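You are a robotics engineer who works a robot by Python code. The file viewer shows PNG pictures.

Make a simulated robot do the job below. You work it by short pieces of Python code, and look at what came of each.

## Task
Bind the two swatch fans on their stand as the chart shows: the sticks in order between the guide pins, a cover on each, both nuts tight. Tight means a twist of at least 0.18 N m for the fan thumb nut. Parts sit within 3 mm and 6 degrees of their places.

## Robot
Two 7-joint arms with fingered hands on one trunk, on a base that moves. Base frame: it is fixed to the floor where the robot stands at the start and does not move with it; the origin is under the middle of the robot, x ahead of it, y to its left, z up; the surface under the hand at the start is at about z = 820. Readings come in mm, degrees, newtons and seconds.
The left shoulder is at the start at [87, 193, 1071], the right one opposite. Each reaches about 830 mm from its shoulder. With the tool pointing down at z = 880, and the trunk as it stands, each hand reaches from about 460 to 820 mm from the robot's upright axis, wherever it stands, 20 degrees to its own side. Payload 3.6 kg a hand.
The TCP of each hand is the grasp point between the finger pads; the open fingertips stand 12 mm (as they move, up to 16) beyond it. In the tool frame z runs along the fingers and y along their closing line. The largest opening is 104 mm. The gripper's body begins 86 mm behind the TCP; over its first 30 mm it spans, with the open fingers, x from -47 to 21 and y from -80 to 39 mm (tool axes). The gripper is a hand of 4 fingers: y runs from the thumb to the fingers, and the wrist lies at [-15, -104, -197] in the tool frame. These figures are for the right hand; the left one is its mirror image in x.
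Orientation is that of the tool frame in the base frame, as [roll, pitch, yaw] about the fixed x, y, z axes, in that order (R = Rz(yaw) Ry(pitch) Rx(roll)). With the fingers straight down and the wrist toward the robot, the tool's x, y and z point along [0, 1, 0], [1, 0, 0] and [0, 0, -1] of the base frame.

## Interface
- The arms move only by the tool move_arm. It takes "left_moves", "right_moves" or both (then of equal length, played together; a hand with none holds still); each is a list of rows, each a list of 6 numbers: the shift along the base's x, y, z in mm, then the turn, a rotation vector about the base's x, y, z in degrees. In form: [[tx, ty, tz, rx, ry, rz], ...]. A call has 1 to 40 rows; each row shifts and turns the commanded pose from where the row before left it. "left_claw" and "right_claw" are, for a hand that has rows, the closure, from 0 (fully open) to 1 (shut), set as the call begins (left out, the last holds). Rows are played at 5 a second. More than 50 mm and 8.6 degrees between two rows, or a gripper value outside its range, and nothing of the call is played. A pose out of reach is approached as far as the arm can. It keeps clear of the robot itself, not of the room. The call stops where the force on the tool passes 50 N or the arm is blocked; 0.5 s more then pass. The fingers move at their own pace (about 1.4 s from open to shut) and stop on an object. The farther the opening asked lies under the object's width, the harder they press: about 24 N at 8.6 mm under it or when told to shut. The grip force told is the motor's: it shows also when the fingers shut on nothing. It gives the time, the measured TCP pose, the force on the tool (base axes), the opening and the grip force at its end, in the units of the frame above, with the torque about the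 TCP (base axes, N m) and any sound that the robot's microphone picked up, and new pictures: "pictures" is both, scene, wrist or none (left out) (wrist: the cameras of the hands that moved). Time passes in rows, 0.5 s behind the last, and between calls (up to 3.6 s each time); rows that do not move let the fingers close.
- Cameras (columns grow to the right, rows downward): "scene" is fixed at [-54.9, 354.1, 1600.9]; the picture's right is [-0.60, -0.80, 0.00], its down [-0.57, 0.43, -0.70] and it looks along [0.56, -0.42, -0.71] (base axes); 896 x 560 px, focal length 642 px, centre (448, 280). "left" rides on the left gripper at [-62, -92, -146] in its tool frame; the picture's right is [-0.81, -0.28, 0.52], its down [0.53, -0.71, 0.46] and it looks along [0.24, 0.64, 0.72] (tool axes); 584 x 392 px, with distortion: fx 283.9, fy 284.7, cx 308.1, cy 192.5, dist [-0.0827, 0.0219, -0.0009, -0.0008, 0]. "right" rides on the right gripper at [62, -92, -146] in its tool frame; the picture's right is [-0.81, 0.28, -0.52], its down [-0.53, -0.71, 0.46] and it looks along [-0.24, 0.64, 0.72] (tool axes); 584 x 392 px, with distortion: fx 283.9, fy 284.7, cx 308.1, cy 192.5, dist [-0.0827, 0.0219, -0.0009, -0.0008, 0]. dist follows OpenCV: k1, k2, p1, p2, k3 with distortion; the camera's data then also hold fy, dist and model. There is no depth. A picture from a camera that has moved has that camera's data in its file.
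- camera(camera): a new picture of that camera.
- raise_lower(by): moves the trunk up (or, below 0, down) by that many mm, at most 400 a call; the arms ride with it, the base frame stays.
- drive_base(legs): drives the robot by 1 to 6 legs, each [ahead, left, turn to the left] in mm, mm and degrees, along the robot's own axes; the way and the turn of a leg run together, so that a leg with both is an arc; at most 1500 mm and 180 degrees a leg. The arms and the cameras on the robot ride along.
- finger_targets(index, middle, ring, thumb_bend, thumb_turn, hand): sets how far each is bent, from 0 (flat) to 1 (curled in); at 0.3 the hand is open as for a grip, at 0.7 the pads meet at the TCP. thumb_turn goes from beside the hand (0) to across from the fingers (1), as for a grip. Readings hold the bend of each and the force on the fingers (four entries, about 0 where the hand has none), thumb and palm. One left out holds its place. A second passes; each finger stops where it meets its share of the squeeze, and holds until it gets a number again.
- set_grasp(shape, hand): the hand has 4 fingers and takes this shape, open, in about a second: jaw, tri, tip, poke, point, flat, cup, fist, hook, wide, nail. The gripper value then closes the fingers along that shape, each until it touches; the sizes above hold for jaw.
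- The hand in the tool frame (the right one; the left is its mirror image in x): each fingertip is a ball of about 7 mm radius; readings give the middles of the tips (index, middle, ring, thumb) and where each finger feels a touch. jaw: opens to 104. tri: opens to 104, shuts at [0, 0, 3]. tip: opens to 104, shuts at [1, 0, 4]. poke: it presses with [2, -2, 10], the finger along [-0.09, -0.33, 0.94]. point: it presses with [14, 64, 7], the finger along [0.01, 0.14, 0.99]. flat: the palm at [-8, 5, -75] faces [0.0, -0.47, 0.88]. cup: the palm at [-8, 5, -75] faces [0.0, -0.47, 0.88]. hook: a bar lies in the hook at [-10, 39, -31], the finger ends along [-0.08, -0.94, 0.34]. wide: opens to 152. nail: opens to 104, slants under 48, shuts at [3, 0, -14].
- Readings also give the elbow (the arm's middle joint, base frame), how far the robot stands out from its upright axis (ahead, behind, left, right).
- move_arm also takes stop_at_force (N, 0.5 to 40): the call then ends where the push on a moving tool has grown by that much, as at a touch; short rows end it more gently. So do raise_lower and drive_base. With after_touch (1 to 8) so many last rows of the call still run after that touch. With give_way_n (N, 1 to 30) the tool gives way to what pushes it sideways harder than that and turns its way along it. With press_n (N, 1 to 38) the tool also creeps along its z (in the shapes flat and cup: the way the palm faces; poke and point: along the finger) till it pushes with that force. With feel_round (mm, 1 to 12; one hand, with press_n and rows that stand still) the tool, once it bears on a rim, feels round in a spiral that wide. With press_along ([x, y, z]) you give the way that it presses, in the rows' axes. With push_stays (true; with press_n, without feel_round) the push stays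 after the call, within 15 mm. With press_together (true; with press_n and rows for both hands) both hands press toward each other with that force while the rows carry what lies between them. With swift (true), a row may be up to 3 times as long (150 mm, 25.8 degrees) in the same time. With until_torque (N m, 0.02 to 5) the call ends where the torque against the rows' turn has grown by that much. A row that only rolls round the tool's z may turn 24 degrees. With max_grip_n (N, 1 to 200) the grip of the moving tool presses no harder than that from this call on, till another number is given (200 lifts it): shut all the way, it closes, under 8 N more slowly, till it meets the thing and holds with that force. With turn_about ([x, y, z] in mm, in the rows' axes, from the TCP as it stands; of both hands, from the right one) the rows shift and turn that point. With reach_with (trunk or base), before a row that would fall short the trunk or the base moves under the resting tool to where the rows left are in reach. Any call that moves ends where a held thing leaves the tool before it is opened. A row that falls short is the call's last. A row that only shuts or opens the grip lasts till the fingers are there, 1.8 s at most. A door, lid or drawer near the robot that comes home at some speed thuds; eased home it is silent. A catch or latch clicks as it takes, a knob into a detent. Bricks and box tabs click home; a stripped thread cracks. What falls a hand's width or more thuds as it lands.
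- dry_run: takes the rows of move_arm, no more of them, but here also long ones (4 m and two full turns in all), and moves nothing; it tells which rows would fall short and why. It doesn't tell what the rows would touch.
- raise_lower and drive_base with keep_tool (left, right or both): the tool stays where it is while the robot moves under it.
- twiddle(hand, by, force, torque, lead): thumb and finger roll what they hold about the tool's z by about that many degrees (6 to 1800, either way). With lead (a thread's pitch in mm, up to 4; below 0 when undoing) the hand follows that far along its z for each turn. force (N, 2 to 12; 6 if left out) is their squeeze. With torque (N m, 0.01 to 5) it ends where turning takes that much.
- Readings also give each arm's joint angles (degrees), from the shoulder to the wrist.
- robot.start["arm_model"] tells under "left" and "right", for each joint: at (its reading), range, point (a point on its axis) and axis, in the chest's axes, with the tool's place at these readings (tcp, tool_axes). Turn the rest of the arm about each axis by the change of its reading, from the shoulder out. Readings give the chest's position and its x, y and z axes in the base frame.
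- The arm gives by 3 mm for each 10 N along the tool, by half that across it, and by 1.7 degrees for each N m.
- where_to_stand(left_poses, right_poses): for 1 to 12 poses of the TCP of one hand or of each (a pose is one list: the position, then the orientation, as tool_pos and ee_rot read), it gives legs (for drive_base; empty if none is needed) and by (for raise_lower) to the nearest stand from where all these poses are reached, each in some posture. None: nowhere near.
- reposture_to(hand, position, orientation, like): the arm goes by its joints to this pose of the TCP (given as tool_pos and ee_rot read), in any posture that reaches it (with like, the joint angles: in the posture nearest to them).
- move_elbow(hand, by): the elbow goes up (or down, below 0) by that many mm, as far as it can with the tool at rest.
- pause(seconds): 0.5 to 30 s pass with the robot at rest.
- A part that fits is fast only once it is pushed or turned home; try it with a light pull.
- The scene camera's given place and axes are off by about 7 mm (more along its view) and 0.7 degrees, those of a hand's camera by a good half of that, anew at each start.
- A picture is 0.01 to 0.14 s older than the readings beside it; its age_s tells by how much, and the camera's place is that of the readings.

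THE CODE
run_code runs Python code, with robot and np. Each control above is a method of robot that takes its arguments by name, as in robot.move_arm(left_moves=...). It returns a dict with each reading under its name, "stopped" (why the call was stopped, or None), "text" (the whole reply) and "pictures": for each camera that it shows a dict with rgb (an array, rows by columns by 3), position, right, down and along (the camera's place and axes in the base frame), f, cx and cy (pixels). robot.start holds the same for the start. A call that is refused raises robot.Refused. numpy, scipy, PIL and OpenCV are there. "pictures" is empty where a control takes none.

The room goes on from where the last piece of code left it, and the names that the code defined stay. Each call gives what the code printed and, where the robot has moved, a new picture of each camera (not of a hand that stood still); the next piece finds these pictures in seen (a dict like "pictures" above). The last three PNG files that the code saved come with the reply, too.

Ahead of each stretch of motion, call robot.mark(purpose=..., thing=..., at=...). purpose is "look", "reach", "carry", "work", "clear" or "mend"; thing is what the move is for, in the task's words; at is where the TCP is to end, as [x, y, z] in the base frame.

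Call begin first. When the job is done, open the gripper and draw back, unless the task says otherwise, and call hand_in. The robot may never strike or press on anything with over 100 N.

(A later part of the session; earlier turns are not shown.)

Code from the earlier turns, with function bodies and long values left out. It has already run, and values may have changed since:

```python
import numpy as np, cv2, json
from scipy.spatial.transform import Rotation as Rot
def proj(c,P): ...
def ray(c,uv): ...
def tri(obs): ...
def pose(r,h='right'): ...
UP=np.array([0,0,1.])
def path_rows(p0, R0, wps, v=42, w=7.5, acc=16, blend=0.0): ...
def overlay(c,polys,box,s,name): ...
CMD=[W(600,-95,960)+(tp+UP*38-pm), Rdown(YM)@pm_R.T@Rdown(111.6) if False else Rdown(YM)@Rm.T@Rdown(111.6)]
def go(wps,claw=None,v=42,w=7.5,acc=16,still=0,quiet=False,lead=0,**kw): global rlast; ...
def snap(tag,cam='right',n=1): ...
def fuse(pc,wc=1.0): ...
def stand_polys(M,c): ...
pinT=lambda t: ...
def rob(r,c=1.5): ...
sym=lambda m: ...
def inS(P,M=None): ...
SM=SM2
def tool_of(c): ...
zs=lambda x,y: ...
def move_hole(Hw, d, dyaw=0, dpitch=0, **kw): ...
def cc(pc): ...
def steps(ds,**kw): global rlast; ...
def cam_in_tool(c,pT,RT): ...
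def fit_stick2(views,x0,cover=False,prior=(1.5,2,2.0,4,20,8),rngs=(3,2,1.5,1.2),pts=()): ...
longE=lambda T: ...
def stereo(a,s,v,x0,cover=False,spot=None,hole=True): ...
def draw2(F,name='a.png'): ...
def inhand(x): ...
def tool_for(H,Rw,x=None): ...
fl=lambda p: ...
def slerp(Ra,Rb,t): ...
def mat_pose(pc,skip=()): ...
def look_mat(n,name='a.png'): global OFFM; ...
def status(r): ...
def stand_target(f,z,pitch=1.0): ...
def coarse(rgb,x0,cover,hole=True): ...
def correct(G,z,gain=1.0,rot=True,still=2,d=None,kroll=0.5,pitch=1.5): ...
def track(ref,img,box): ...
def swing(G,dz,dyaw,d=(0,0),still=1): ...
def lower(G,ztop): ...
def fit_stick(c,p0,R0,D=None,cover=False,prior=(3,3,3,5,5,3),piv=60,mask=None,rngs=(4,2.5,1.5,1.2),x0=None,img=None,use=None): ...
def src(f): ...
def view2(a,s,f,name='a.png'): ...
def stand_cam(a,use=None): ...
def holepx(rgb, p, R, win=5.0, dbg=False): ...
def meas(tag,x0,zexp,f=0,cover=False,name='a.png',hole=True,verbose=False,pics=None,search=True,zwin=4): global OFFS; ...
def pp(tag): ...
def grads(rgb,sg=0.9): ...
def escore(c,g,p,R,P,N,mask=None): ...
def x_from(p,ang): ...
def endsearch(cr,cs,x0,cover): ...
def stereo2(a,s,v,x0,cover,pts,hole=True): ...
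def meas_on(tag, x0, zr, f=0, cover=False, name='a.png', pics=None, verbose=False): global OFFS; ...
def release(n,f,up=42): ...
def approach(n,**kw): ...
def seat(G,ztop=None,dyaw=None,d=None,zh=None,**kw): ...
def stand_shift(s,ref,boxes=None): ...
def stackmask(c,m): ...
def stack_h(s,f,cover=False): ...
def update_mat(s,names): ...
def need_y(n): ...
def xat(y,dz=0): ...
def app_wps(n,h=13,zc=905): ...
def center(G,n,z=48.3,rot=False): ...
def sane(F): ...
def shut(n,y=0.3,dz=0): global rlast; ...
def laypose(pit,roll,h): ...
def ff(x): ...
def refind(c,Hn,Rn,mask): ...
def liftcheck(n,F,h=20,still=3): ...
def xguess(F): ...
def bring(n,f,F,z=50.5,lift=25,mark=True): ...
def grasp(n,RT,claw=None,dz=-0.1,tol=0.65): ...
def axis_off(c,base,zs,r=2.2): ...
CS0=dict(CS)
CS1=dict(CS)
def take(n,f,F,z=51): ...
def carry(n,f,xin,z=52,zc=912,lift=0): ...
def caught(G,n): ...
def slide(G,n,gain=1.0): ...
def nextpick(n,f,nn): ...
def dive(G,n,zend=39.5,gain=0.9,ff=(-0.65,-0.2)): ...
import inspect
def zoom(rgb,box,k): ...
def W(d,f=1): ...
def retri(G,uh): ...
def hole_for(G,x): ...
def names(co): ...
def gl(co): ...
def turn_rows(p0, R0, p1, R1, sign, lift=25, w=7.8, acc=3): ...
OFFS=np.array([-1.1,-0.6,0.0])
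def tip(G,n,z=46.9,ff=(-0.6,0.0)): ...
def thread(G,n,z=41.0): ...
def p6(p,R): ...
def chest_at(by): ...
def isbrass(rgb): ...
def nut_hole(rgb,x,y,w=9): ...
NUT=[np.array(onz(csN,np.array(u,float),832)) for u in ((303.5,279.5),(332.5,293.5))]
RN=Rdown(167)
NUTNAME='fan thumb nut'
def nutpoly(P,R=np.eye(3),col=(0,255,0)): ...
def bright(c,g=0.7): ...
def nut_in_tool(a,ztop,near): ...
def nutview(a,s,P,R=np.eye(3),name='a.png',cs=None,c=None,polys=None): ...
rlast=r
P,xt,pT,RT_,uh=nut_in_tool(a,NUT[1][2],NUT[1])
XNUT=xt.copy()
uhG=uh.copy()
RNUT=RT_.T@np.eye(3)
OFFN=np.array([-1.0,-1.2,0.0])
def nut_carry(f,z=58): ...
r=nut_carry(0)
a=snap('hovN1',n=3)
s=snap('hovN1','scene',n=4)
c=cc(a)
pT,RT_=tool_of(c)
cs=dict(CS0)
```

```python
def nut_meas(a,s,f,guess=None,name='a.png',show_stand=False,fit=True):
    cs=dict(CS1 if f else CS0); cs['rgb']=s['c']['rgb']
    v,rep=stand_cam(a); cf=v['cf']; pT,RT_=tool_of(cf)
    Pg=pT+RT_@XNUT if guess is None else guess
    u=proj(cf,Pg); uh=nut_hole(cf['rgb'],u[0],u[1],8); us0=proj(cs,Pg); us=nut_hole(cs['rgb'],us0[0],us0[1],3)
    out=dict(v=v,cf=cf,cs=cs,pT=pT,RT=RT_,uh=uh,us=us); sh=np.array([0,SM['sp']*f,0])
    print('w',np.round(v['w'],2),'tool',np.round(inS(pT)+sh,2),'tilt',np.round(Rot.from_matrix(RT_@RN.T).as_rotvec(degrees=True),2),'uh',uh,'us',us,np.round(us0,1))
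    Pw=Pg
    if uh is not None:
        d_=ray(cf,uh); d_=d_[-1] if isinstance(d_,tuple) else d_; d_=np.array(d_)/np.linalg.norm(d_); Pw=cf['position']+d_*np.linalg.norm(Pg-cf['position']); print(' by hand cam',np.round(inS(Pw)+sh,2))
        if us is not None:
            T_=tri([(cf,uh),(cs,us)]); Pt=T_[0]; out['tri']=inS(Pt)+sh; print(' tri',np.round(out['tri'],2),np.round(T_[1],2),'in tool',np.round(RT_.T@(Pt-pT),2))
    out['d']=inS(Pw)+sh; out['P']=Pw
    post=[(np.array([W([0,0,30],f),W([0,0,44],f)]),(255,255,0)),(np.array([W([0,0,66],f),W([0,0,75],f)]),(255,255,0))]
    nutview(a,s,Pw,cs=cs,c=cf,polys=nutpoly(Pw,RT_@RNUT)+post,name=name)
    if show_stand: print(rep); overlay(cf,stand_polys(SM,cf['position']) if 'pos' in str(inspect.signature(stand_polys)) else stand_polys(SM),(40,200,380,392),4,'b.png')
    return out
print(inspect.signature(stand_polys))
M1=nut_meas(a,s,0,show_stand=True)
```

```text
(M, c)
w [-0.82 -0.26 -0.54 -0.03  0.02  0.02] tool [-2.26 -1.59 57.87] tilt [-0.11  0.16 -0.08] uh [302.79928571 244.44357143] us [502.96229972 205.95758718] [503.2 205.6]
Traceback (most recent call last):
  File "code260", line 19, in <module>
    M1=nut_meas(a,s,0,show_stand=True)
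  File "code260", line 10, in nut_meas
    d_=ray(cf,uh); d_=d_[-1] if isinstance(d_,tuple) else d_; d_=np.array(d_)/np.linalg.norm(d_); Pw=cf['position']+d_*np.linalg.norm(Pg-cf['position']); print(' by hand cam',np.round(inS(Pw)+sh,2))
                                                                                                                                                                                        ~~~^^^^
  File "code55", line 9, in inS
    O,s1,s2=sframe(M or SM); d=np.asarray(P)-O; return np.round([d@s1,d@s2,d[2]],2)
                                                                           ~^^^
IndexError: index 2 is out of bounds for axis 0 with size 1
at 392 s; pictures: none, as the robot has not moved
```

```python
def nut_meas(a,s,f,guess=None,name='a.png',show_stand=False):
    cs=dict(CS1 if f else CS0); cs['rgb']=s['c']['rgb']
    v,rep=stand_cam(a); cf=v['cf']; pT,RT_=tool_of(cf)
    Pg=pT+RT_@XNUT if guess is None else guess
    u=proj(cf,Pg); uh=nut_hole(cf['rgb'],u[0],u[1],8); us0=proj(cs,Pg); us=nut_hole(cs['rgb'],us0[0],us0[1],3)
    out=dict(v=v,cf=cf,cs=cs,pT=pT,RT=RT_,uh=uh,us=us,a=a,s=s); sh=np.array([0,SM['sp']*f,0])
    print('w',np.round(v['w'],2),'tool',np.round(inS(pT)+sh,2),'tilt',np.round(Rot.from_matrix(RT_@RN.T).as_rotvec(degrees=True),2),'uh',uh,'us',us,np.round(us0,1))
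    Pw=Pg
    if uh is not None:
        d_=np.ravel(ray(cf,uh)); d_=d_/np.linalg.norm(d_); Pw=cf['position']+d_*np.linalg.norm(Pg-cf['position']); print(' by hand cam',np.round(inS(Pw)+sh,2))
        if us is not None:
            T_=tri([(cf,uh),(cs,us)]); Pt=T_[0]; out['tri']=inS(Pt)+sh; print(' tri',np.round(out['tri'],2),np.round(T_[1],2),'in tool',np.round(RT_.T@(Pt-pT),2))
    out['d']=inS(Pw)+sh; out['P']=Pw
    post=[(np.array([W([0,0,30],f),W([0,0,44],f)]),(255,255,0)),(np.array([W([0,0,66],f),W([0,0,75],f)]),(255,255,0))]
    nutview(a,s,Pw,cs=cs,c=cf,polys=nutpoly(Pw,RT_@RNUT)+post,name=name)
    if show_stand: print(rep); overlay(cf,stand_polys(SM,cf),(40,200,380,392),5,'b.png')
    return out
M1=nut_meas(a,s,0,show_stand=True)
```

```text
w [-0.82 -0.26 -0.54 -0.03  0.02  0.02] tool [-2.26 -1.59 57.87] tilt [-0.11  0.16 -0.08] uh [302.79928571 244.44357143] us [502.96229972 205.95758718] [503.2 205.6]
 by hand cam [-2.44 -0.47 57.53]
 tri [-2.15 -0.36 57.13] [[ 0.03 -0.01]
 [ 0.01  0.01]] in tool [0.59 1.09 0.74]
[{'cap00': (9, 0.02), 'cap01': (9, -0.21), 'far': (29, 0.03), 'left': (54, -0.15), 'near': (34, -0.02), 'pin00': (5, 0.22), 'pin01': (20, -0.23)}]
at 392 s; pictures: a.png, b.png
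```

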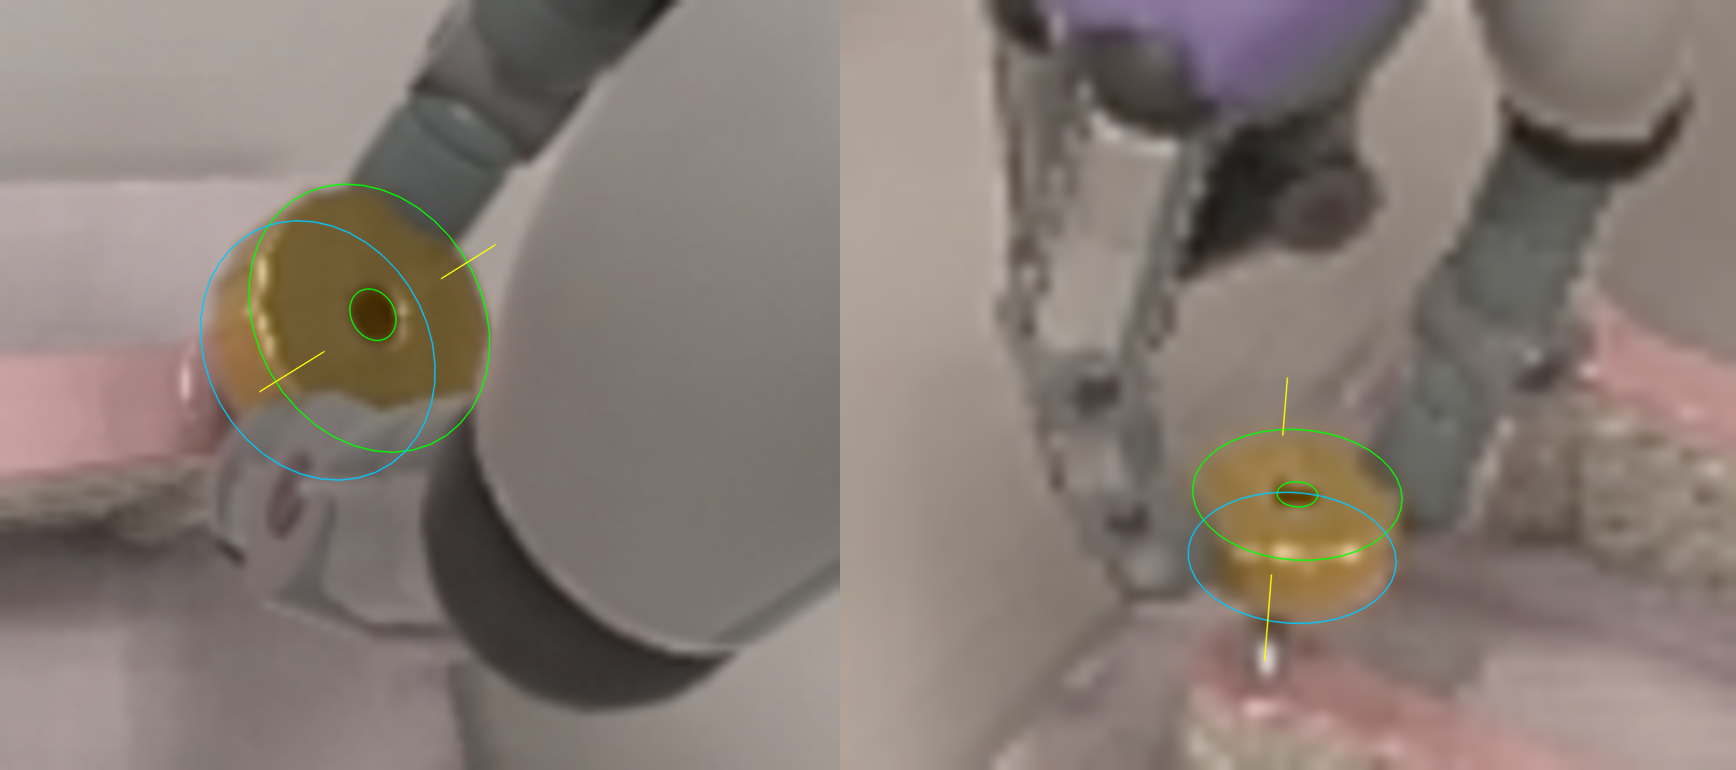

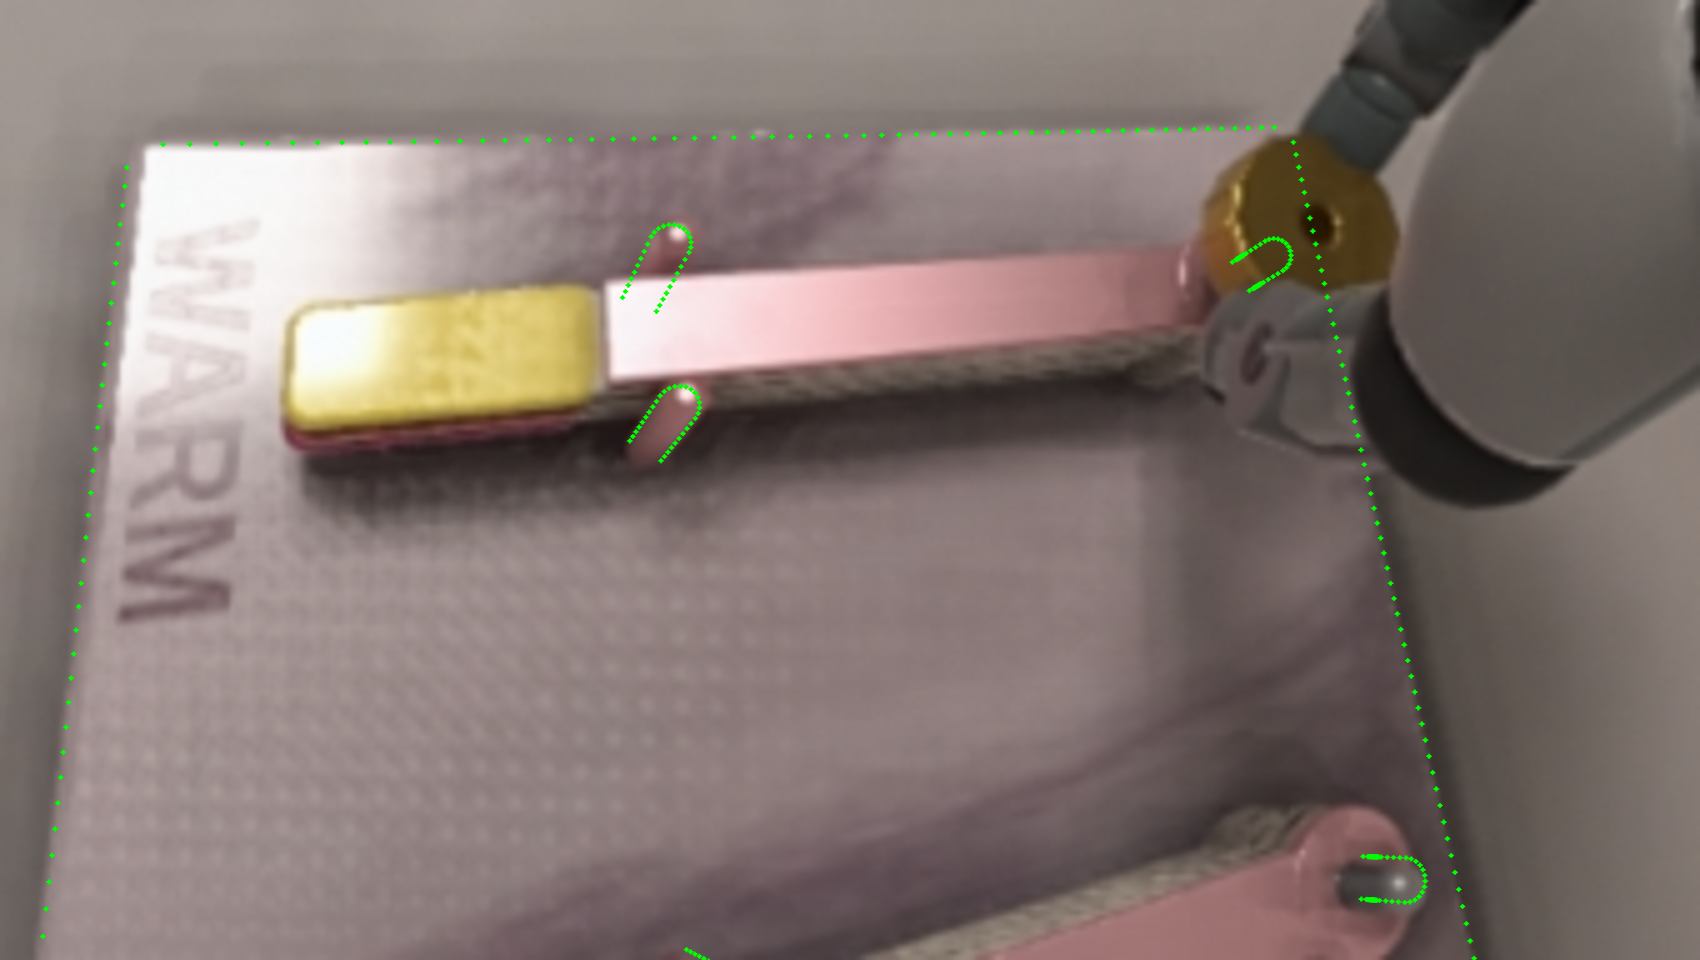

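```python
XNUT=np.array([0.5,1.0,0.65])
D=M1['tri']*0.7+M1['d']*0.3; d=-D[:2]*0.9+np.array([-0.3,0]); h=D[2]-54.8
steps([[d[0]*.55,d[1]*.55,-h*.4],[d[0]*.45,d[1]*.45,-h*.6],[0,0,0]]); print(rlast['right_fingertips'],rlast.get('right_touch'))
a=snap('hovN1',n=3); s=snap('hovN1','scene',n=4); M1=nut_meas(a,s,0)
```

```text
t 392.2 None F [-0.2, 0.2, 0.0] err [-1.4 -1.6  1. ] w 21.9 [8.5, 0.0, 0.1, 0.1, 8.4, 0.0]
[[0.2, 16.8, 4.1], [-7.9, -1.9, -57.2], [-24.8, -5.1, -65.9], [1.5, -17.1, 2.9]] [[-0.4, 13.1, 4.4], None, None, [2.1, -11.6, 2.8]]
w [-0.41  0.21 -0.76 -0.02 -0.02 -0.02] tool [-0.02 -1.28 55.62] tilt [-0.12  0.2  -0.12] uh [302.82477535 244.49486521] us [501.88306452 206.52822581] [501.7 206.5]
 by hand cam [ 0.05 -0.1  54.94]
 tri [-0.18 -0.17 55.19] [[-0.07  0.01]
 [-0.02 -0.02]] in tool [0.75 0.83 0.44]
at 392 s; pictures: scene, a.png
```

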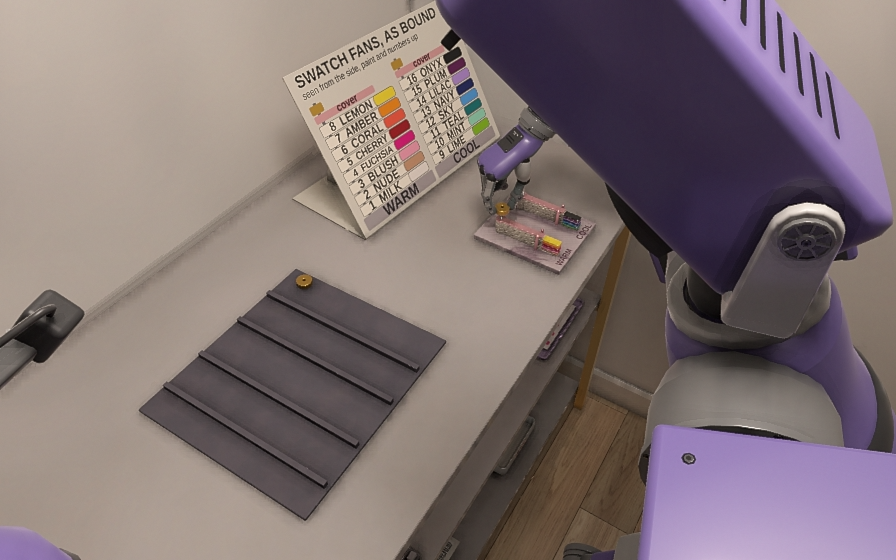

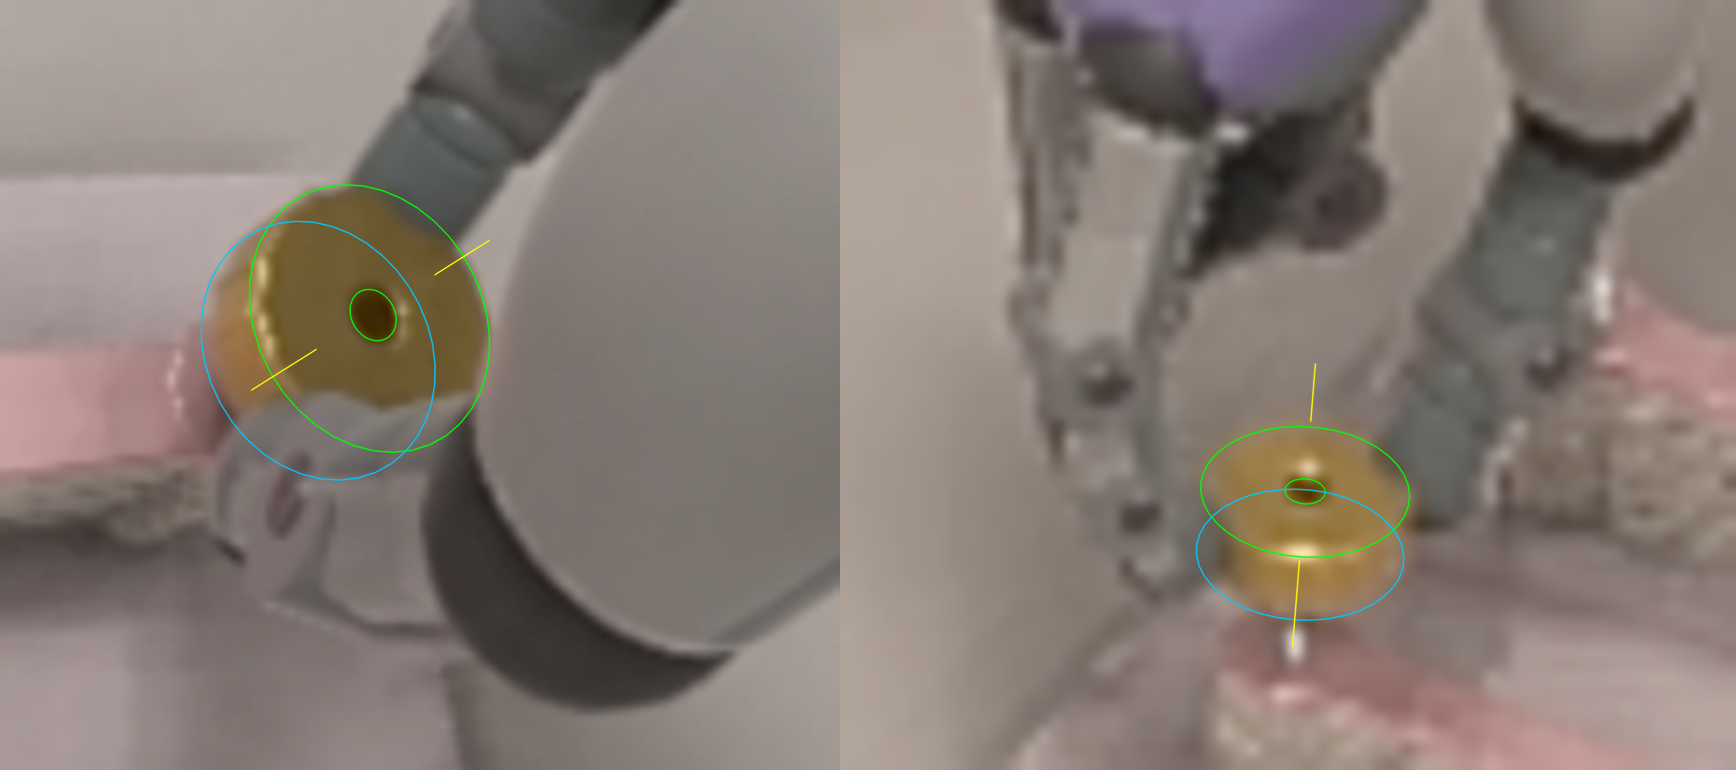

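```python
r=steps([[0.05,0.1,-0.8]]+[[0,0,-1.0]]*15,stop_at_force=2.5)
if r['stopped']: CMD[0]=pose(r)[0]
print(r['right_fingertips'],r.get('right_touch'),r.get('right_wrist_torque'),[l for l in r['text'].split('\n') if 'sound' in l or 'heard' in l])
a=snap('onN1',n=3); s=snap('onN1','scene',n=4); M1=nut_meas(a,s,0)
```

```text
t 395.1 stopped in row 12 (right hand): the force on the tool changed by as much as was asked; the commanded pose now lies on the row's line, as far along as the tool got F [-1.9, -2.0, 0.0] err [-1.2 -1.2  4.6] w 21.7 [7.7, 0.0, 0.1, 0.1, 9.8, 0.1]
[[0.9, 17.0, 4.0], [-7.9, -1.9, -57.2], [-24.8, -5.1, -65.9], [1.5, -17.1, 2.9]] [[1.0, 11.4, 4.3], None, None, [1.1, -12.1, 2.6]] [0.01, 0.01, 0.04] []
w [-0.52 -0.27 -0.69 -0.03 -0.02 -0.05] tool [ 0.02 -0.79 44.88] tilt [-0.16  0.25 -0.13] uh [302.53235106 241.98078155] us [501.14285714 211.        ] [501.2 211.5]
 by hand cam [ 0.01  1.98 44.6 ]
 tri [-0.63  1.54 46.19] [[ 0.53 -0.09]
 [ 0.13  0.15]] in tool [ 1.85  1.56 -1.31]
at 395 s; pictures: scene, right, a.png
```

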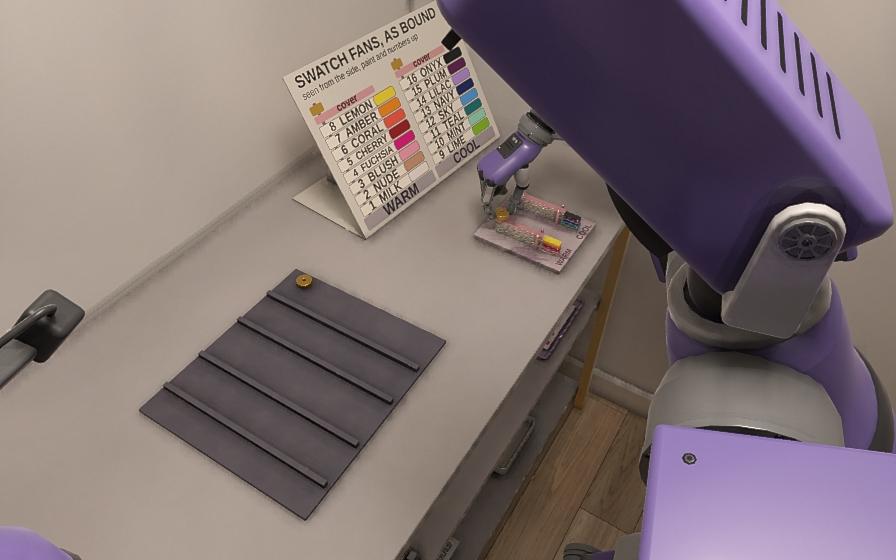

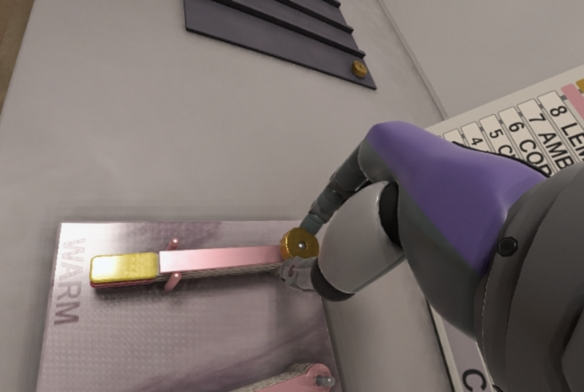

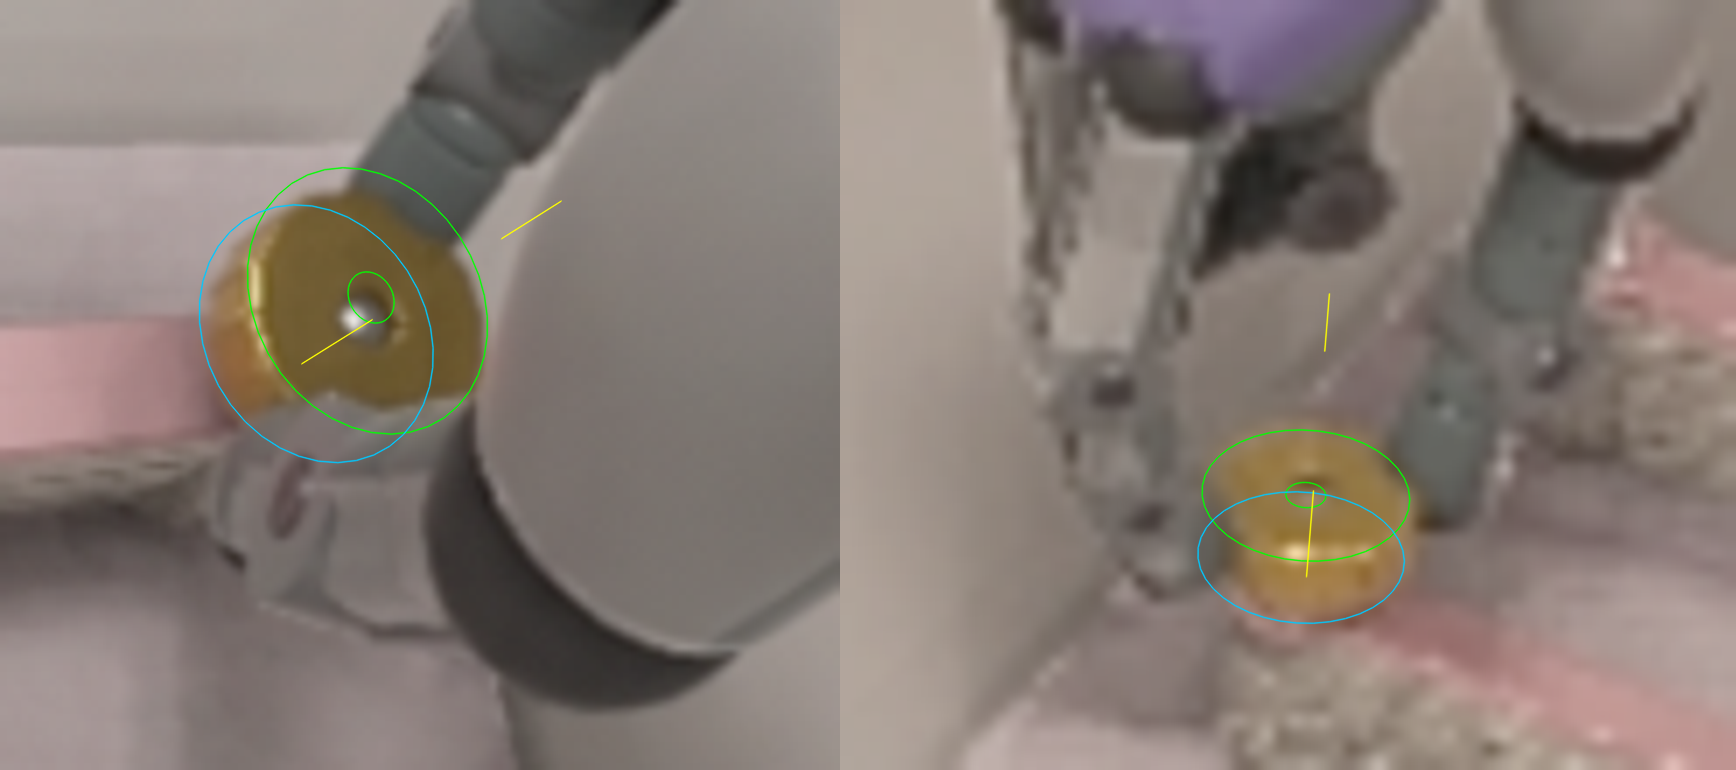

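```python
r=steps([[-0.3,-0.15,-0.4]]+[[0,0,-0.7]]*8,stop_at_force=3.5)
if r['stopped']: CMD[0]=pose(r)[0]
print(r['right_fingertips'],r.get('right_touch'),r.get('right_wrist_torque'),[k for k in r if 'sound' in k])
a=snap('onN1',n=3); s=snap('onN1','scene',n=4)
def nut_on(a,s,f,z=None,name='a.png'):
    cs=dict(CS1 if f else CS0); cs['rgb']=s['c']['rgb']; v,rep=stand_cam(a); cf=v['cf']; pT,RT_=tool_of(cf); sh=np.array([0,SM['sp']*f,0])
    th=np.linspace(0,2*np.pi,90,endpoint=False); dirs=np.c_[np.cos(th),np.sin(th),0*th]; best=[]
    def bscore(c,zz):
        f_=c['rgb'].astype(np.float32); B=((f_[...,0]+f_[...,1])/2-f_[...,2])/(f_.sum(-1)/3+8); B=np.clip((B-0.25)/0.3,0,1)*np.clip((f_[...,1]/(f_[...,0]+1)-0.55)/0.1,0,1)
        pts=np.vstack([proj(c,W([0,0,zz],f)+13*dirs),proj(c,W([0,0,zz-10],f)+13*dirs)]); u0=np.floor(pts.min(0)).astype(int)-14; K=4; sz=(np.ceil(pts.max(0)).astype(int)+14-u0)
        return B,pts
    res={}
    for nm,c in (('hand',cf),('scene',cs)):
        B,pts=bscore(c,42); u0=np.floor(pts.min(0)).astype(int)-12; u1=np.ceil(pts.max(0)).astype(int)+12; K=4
        Bc=cv2.resize(B[u0[1]:u1[1],u0[0]:u1[0]],None,fx=K,fy=K,interpolation=cv2.INTER_LINEAR); sc=[]; zs_=np.arange(34,52,0.25)
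        for zz in zs_:
            pts=np.vstack([proj(c,W([0,0,zz],f)+13*dirs),proj(c,W([0,0,zz-10],f)+13*dirs)]); m=np.zeros(Bc.shape,np.uint8)
            cv2.fillConvexPoly(m,cv2.convexHull(np.round(((pts-u0+.5)*K-.5)*16).astype(np.int32)),1,shift=4); sc.append(((Bc-0.3)*m).sum())
        res[nm]=float(zs_[np.argmax(cv2.GaussianBlur(np.array(sc,np.float32)[None],(0,0),2)[0])])
    zz=z or np.mean(list(res.values())); print('tool',np.round(inS(pT)+sh,2),'tilt',np.round(Rot.from_matrix(RT_@RN.T).as_rotvec(degrees=True),1),'nut top',res,'w',np.round(v['w'],2))
    nutview(a,s,W([0,0,zz],f),cs=cs,c=cf,name=name); return dict(tool=inS(pT)+sh,res=res,cf=cf,cs=cs,RT=RT_,a=a,s=s)
M1=nut_on(a,s,0)
```

```text
t 396.7 stopped in row 5 (right hand): the force on the tool changed by as much as was asked; the commanded pose now lies on the row's line, as far along as the tool got F [-0.3, -1.7, 1.4] err [-1.4  0.1  7.3] w 20.6 [7.9, 0.0, 0.0, 0.0, 8.6, 0.0]
[[-0.7, 17.2, 3.4], [-7.9, -1.9, -57.2], [-24.8, -5.1, -65.9], [0.5, -16.8, 3.6]] [[0.3, 12.4, 3.6], None, None, [0.9, -11.6, 3.5]] [0.0, -0.04, -0.02] []
tool [-0.53 -0.77 44.65] tilt [-0.1  0.1 -0.2] nut top {'hand': 43.75, 'scene': 43.75} w [-0.13  0.33 -1.3   0.02 -0.04 -0.03]
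at 397 s; pictures: scene, a.png
```

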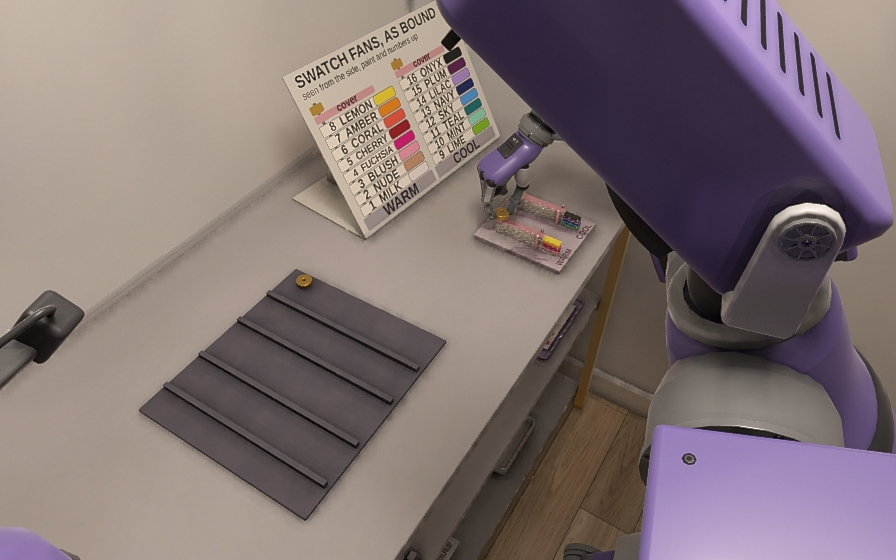

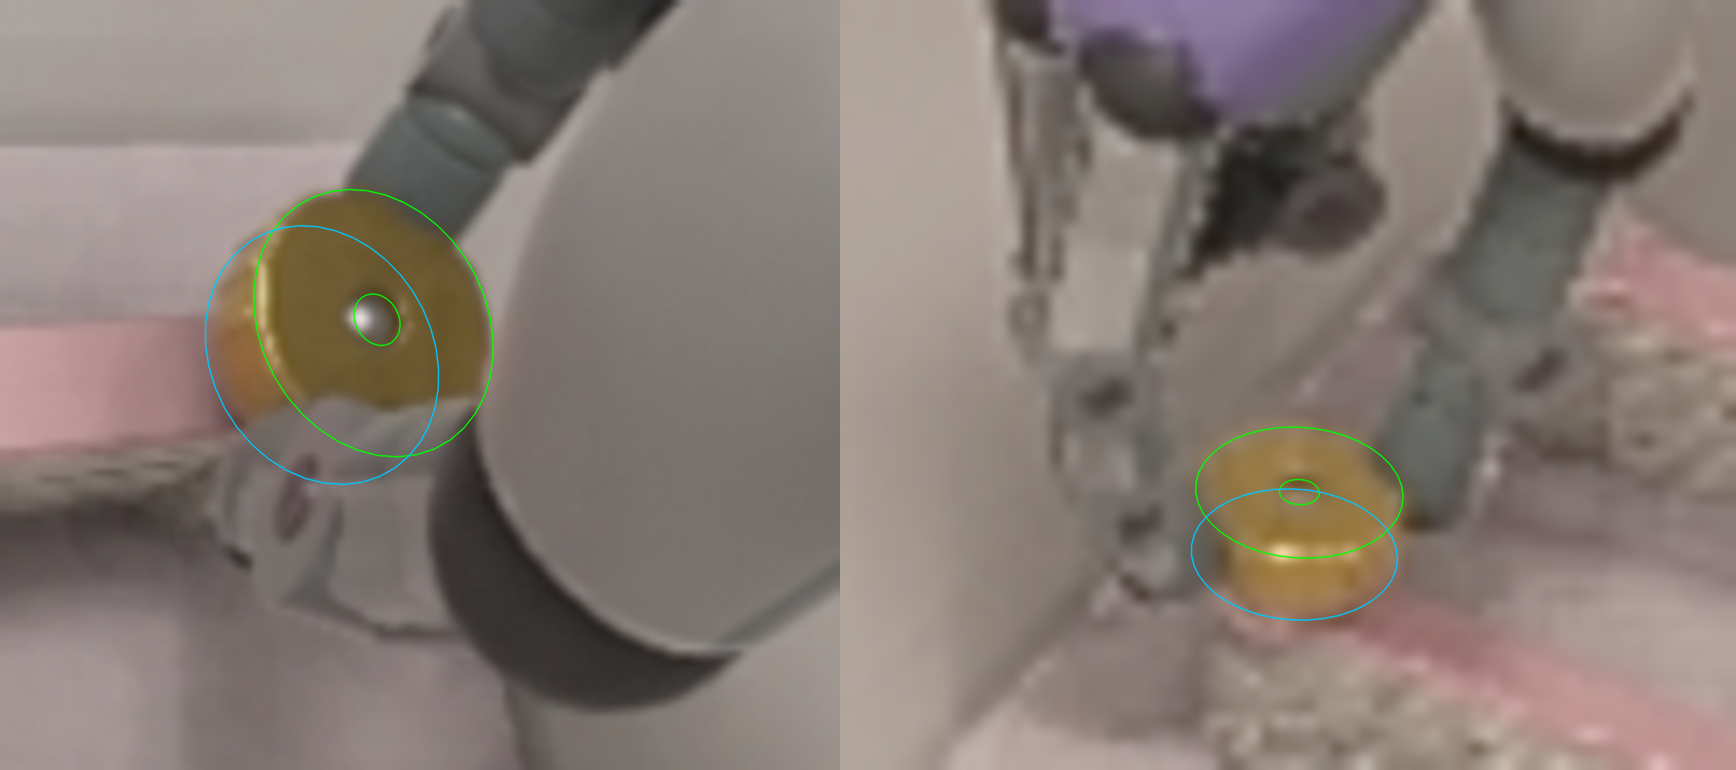

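```python
robot.mark(purpose='work',thing=NUTNAME,at=fl(W([0,0,40],0)))
sref=M1['s']
r=robot.twiddle(hand='right',by=360,force=6,torque=0.12,lead=2.0); rlast=r; CMD[0]=pose(r)[0]
print('\n'.join(l for l in r['text'].split('\n') if not l.startswith('left_')))
a=snap('twN1',n=3); s=snap('twN1','scene',n=4); M2=nut_on(a,s,0)
```

```text
t: 415.2
right_tool_pos: [601.7, -241.0, 872.0]
right_ee_rot: [-179.9, 0.0, 166.9]
right_ft_force: [-0.3, -0.5, 0.1]
right_wrist_torque: [0.0, -0.02, 0.0]
right_width: 28.6
right_grasp_force: 0.0
right_shape: tip
right_bend: [0.6, 0.95, 0.97, 0.62, 1.0]
right_finger forces: [0.0, 0.1, 0.0, 0.1, 0.1, 0.1]
right_fingertips: [[6.8, 21.3, 4.5], [-8.0, -2.8, -50.9], [-24.8, -5.2, -59.0], [-7.4, -19.5, 3.4]]
right_joint angles: [-2.4, 61.3, 32.9, 89.0, 96.7, -72.6, -61.6]
right_elbow: [310.8, -419.8, 1073.1]
trunk travel left (down, up): [-436.0, 100.0]
robot x, y, heading: [16.3, -47.5, 36.3]
stands out: [567.0, 260.0, 513.0, 647.0]
chest position: [52.6, -20.3, 1213.3]
chest axes: [[0.7359, 0.5303, -0.4209], [-0.5846, 0.8113, 0.0], [0.3414, 0.2461, 0.9071]]
fingers rolled: 359.0
strokes: 9
tool [ 0.   -0.71 42.5 ] tilt [-0.1  0.1 -0.2] nut top {'hand': 43.25, 'scene': 43.5} w [-0.07  0.18 -0.3   0.03  0.02 -0.09]
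at 415 s; pictures: scene, right, a.png
```

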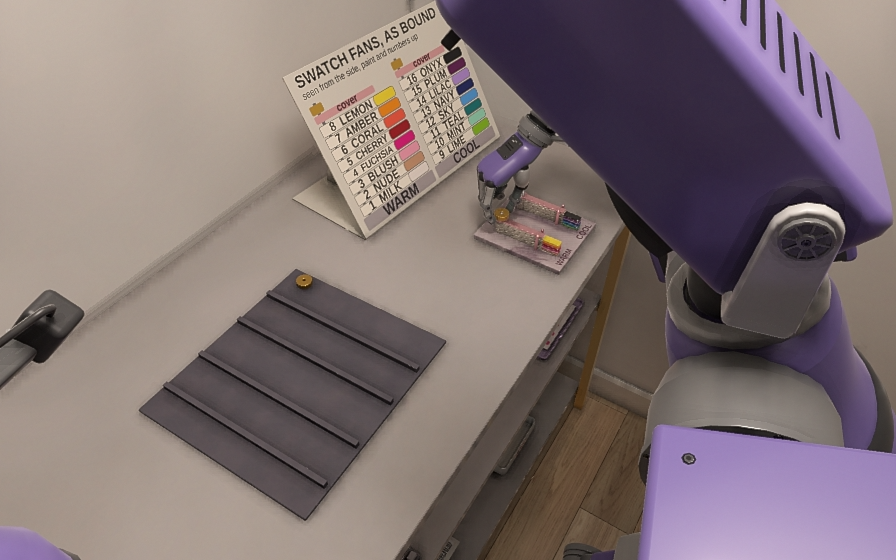

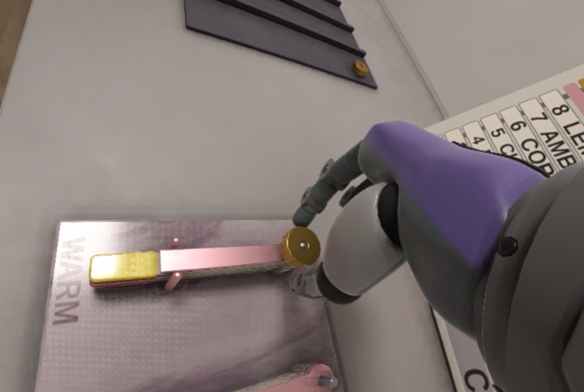

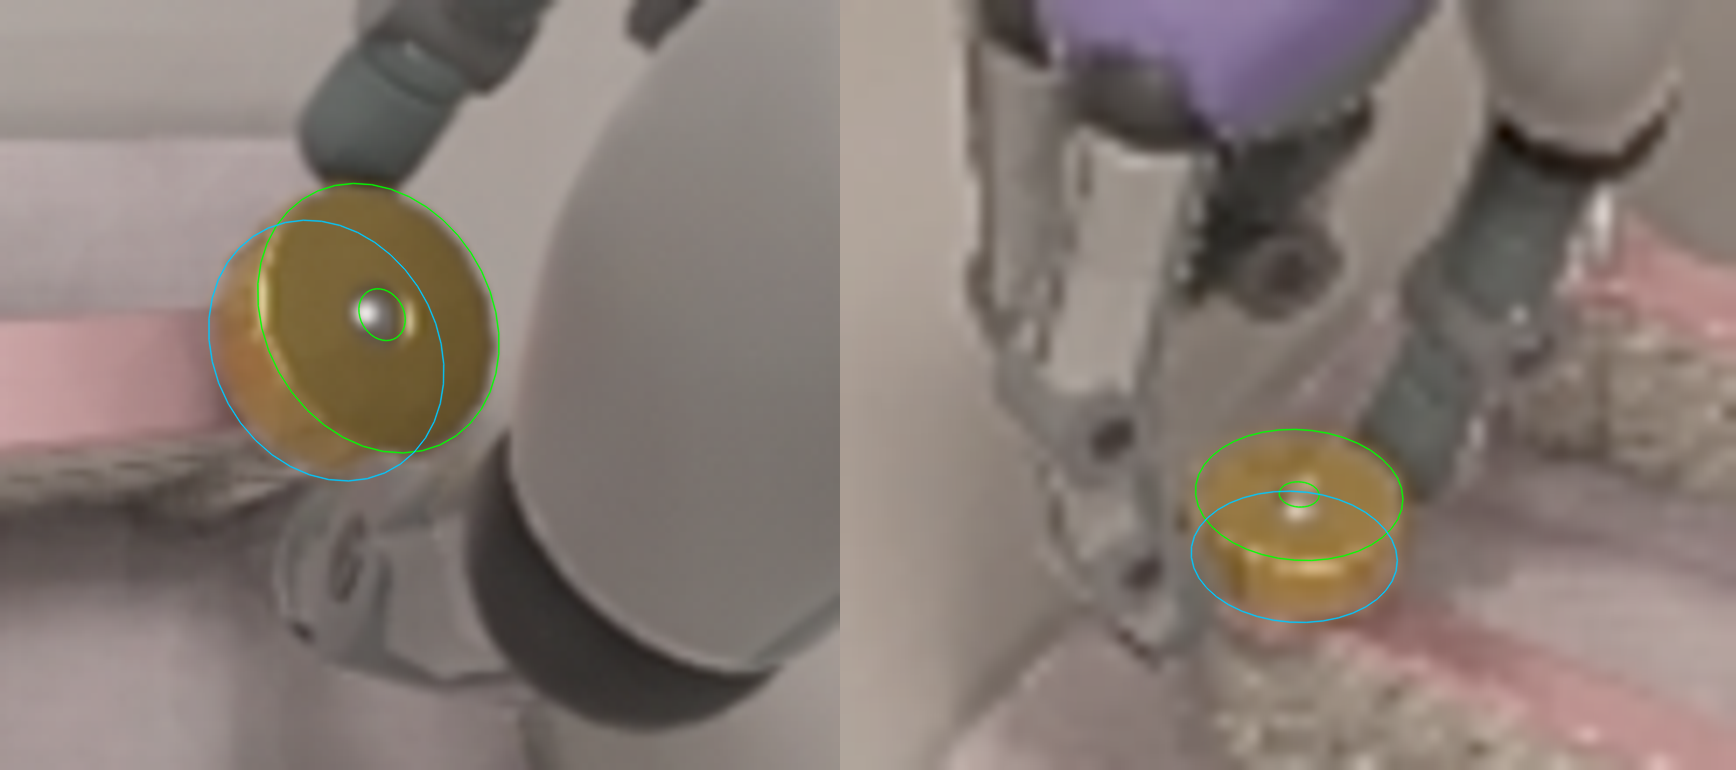

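```python
def tw(**kw):
    global rlast
    r=robot.twiddle(hand='right',**kw); rlast=r; CMD[0]=pose(r)[0]
    skip=('left_','chest','trunk','stands','robot x','right_bend','right_shape','right_elbow')
    print('\n'.join(l for l in r['text'].split('\n') if not l.startswith(skip))); return r
r=tw(by=1200,force=6,torque=0.12,lead=0.6)
a=snap('twN1',n=3); s=snap('twN1','scene',n=4); M3=nut_on(a,s,0)
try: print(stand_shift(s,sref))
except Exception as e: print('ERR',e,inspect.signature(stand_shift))
```

```text
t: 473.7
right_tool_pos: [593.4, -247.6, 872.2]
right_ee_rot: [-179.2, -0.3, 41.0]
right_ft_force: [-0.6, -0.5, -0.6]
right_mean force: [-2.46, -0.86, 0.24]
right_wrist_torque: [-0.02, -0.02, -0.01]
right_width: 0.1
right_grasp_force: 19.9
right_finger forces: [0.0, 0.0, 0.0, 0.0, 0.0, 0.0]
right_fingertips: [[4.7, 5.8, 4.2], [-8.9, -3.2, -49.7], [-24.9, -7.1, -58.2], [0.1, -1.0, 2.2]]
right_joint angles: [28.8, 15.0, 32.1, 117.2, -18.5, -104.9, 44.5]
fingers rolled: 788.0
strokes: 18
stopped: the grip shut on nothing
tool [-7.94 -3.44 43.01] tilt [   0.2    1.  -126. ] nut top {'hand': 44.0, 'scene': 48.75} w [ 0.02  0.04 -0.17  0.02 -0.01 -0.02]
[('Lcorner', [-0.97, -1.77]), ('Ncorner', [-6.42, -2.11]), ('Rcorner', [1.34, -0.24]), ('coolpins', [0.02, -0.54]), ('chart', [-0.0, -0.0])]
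at 474 s; pictures: scene, right, a.png
```

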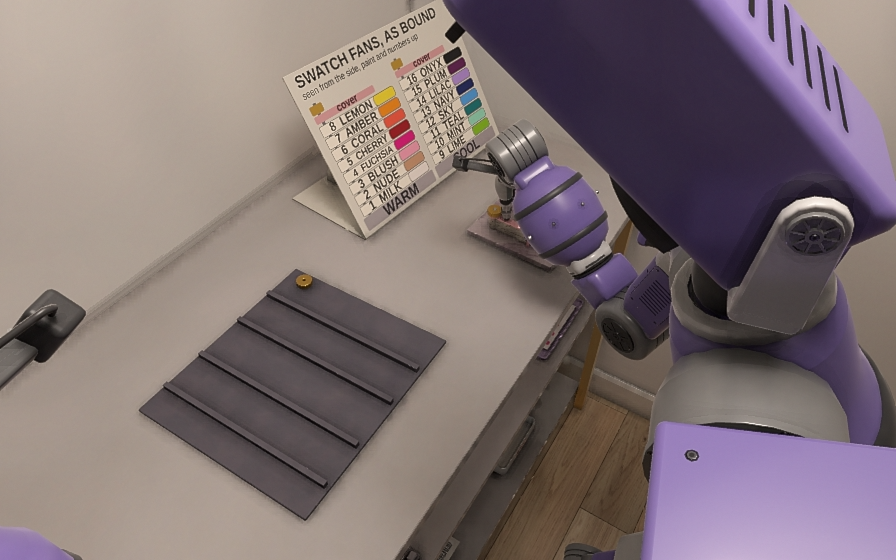

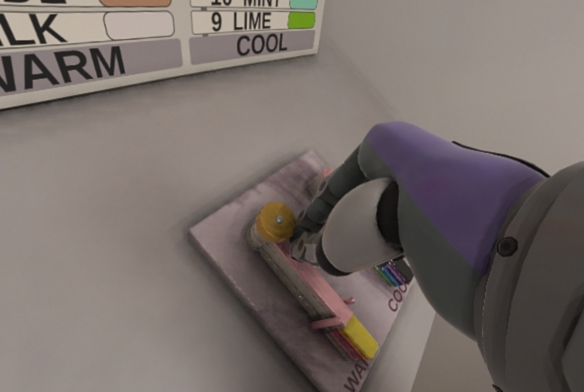

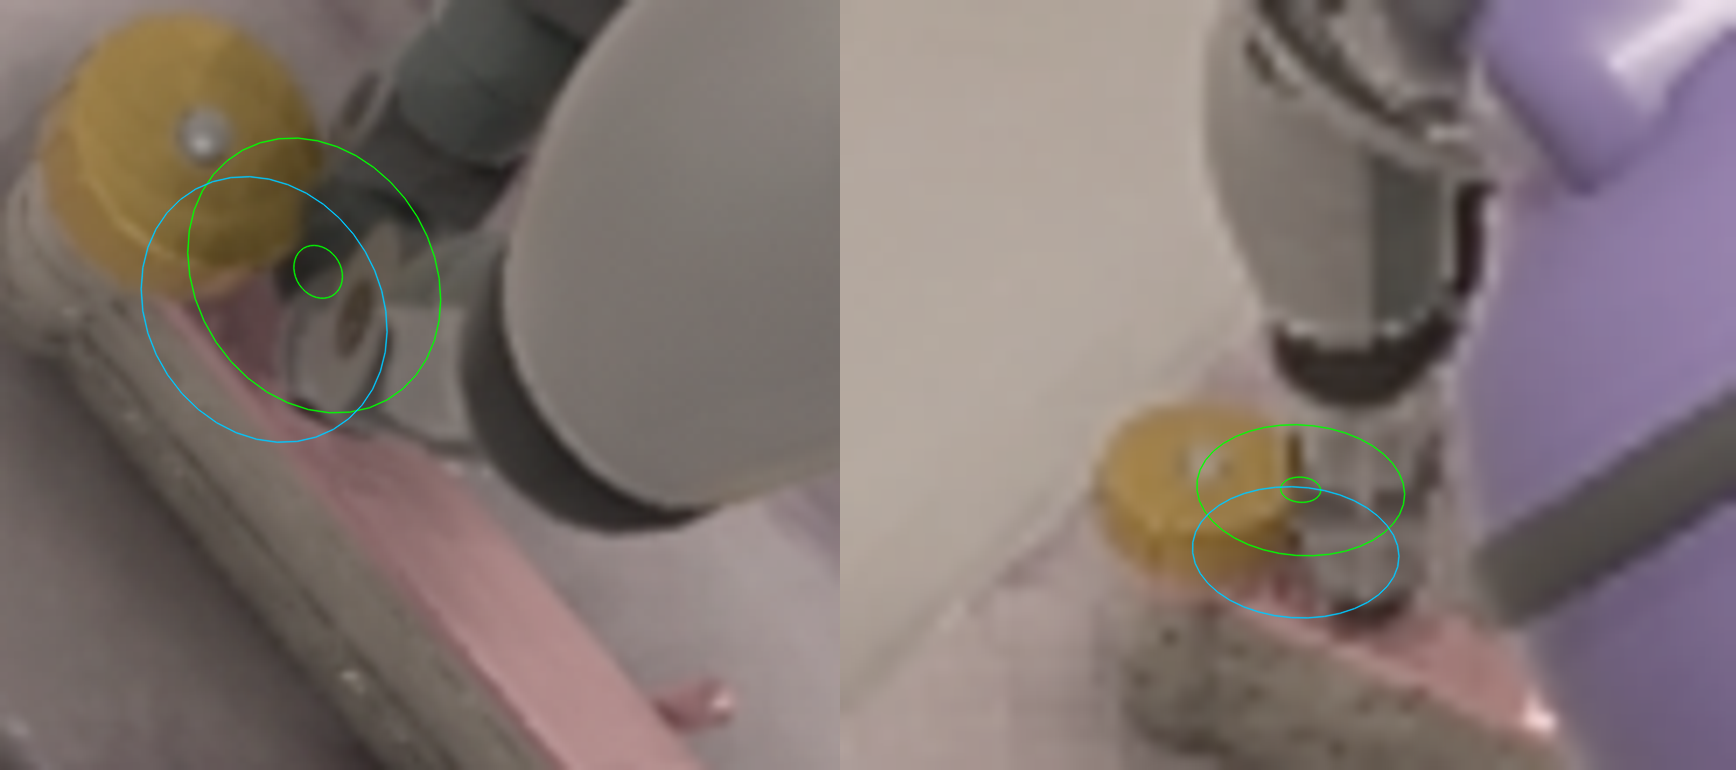

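```python
print('\n'.join(l for l in rlast['text'].split('\n') if l.startswith(('right_elbow','chest','trunk','stands','left_tool','right joints'))))
print(SM)
c=cc(a); cs=dict(CS0); cs['rgb']=s['c']['rgb']
uh=np.array([250+203/7-0.5+0.07,200+137/7-0.5+0.07]); us=np.array([0,0.])
u=proj(cs,W([0,0,46.4],0)).astype(int); us=np.array([u[0]-32+(1203-840)/14-0.5,u[1]-34+465/14-0.5]); print(uh,us)
T_=tri([(c,uh),(cs,us)]); print(np.round(inS(T_[0]),1),T_[1])
zoom(bright(c)['rgb'],(170,130,430,392),5).save('a.png'); zoom(bright(cs)['rgb'],(450,150,620,290),8).save('b.png')
```

```text
left_tool_pos: [233.3, 494.0, 1222.9]
right_elbow: [272.5, -215.3, 914.9]
trunk travel left (down, up): [-439.0, 97.0]
stands out: [566.0, 260.0, 513.0, 545.0]
chest position: [52.3, -20.9, 1217.6]
chest axes: [[0.7386, 0.5321, -0.4139], [-0.5845, 0.8114, 0.0002], [0.336, 0.2418, 0.9103]]
{'x': np.float64(600.1982356514051), 'y': np.float64(-240.82005349470327), 'z': np.float64(829.0041319478391), 'yaw': np.float64(20.98908709161374), 'an': np.float64(134.81872291984018), 'af': np.float64(35.16186518746938), 'bl': np.float64(34.905827955563225), 'br': np.float64(113.9882357842564), 'sp': np.float64(78.99358951375658), 'ag': np.float64(76.59038734329536), 'sg': np.float64(9.688110122719491), 'hg': np.float64(33.385059073062706), 'rg': np.float64(2.3608052566955626), 'hp': np.float64(44.088883553210536), 'rp': np.float64(2.3966525806847634)}
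[278.57       219.14142857] [494.42857143 208.71428571]
[16.  -4.3 40.6] [array([-0.42,  0.09]), array([ 0.13, -0.09])]
at 474 s; pictures: a.png, b.png
```

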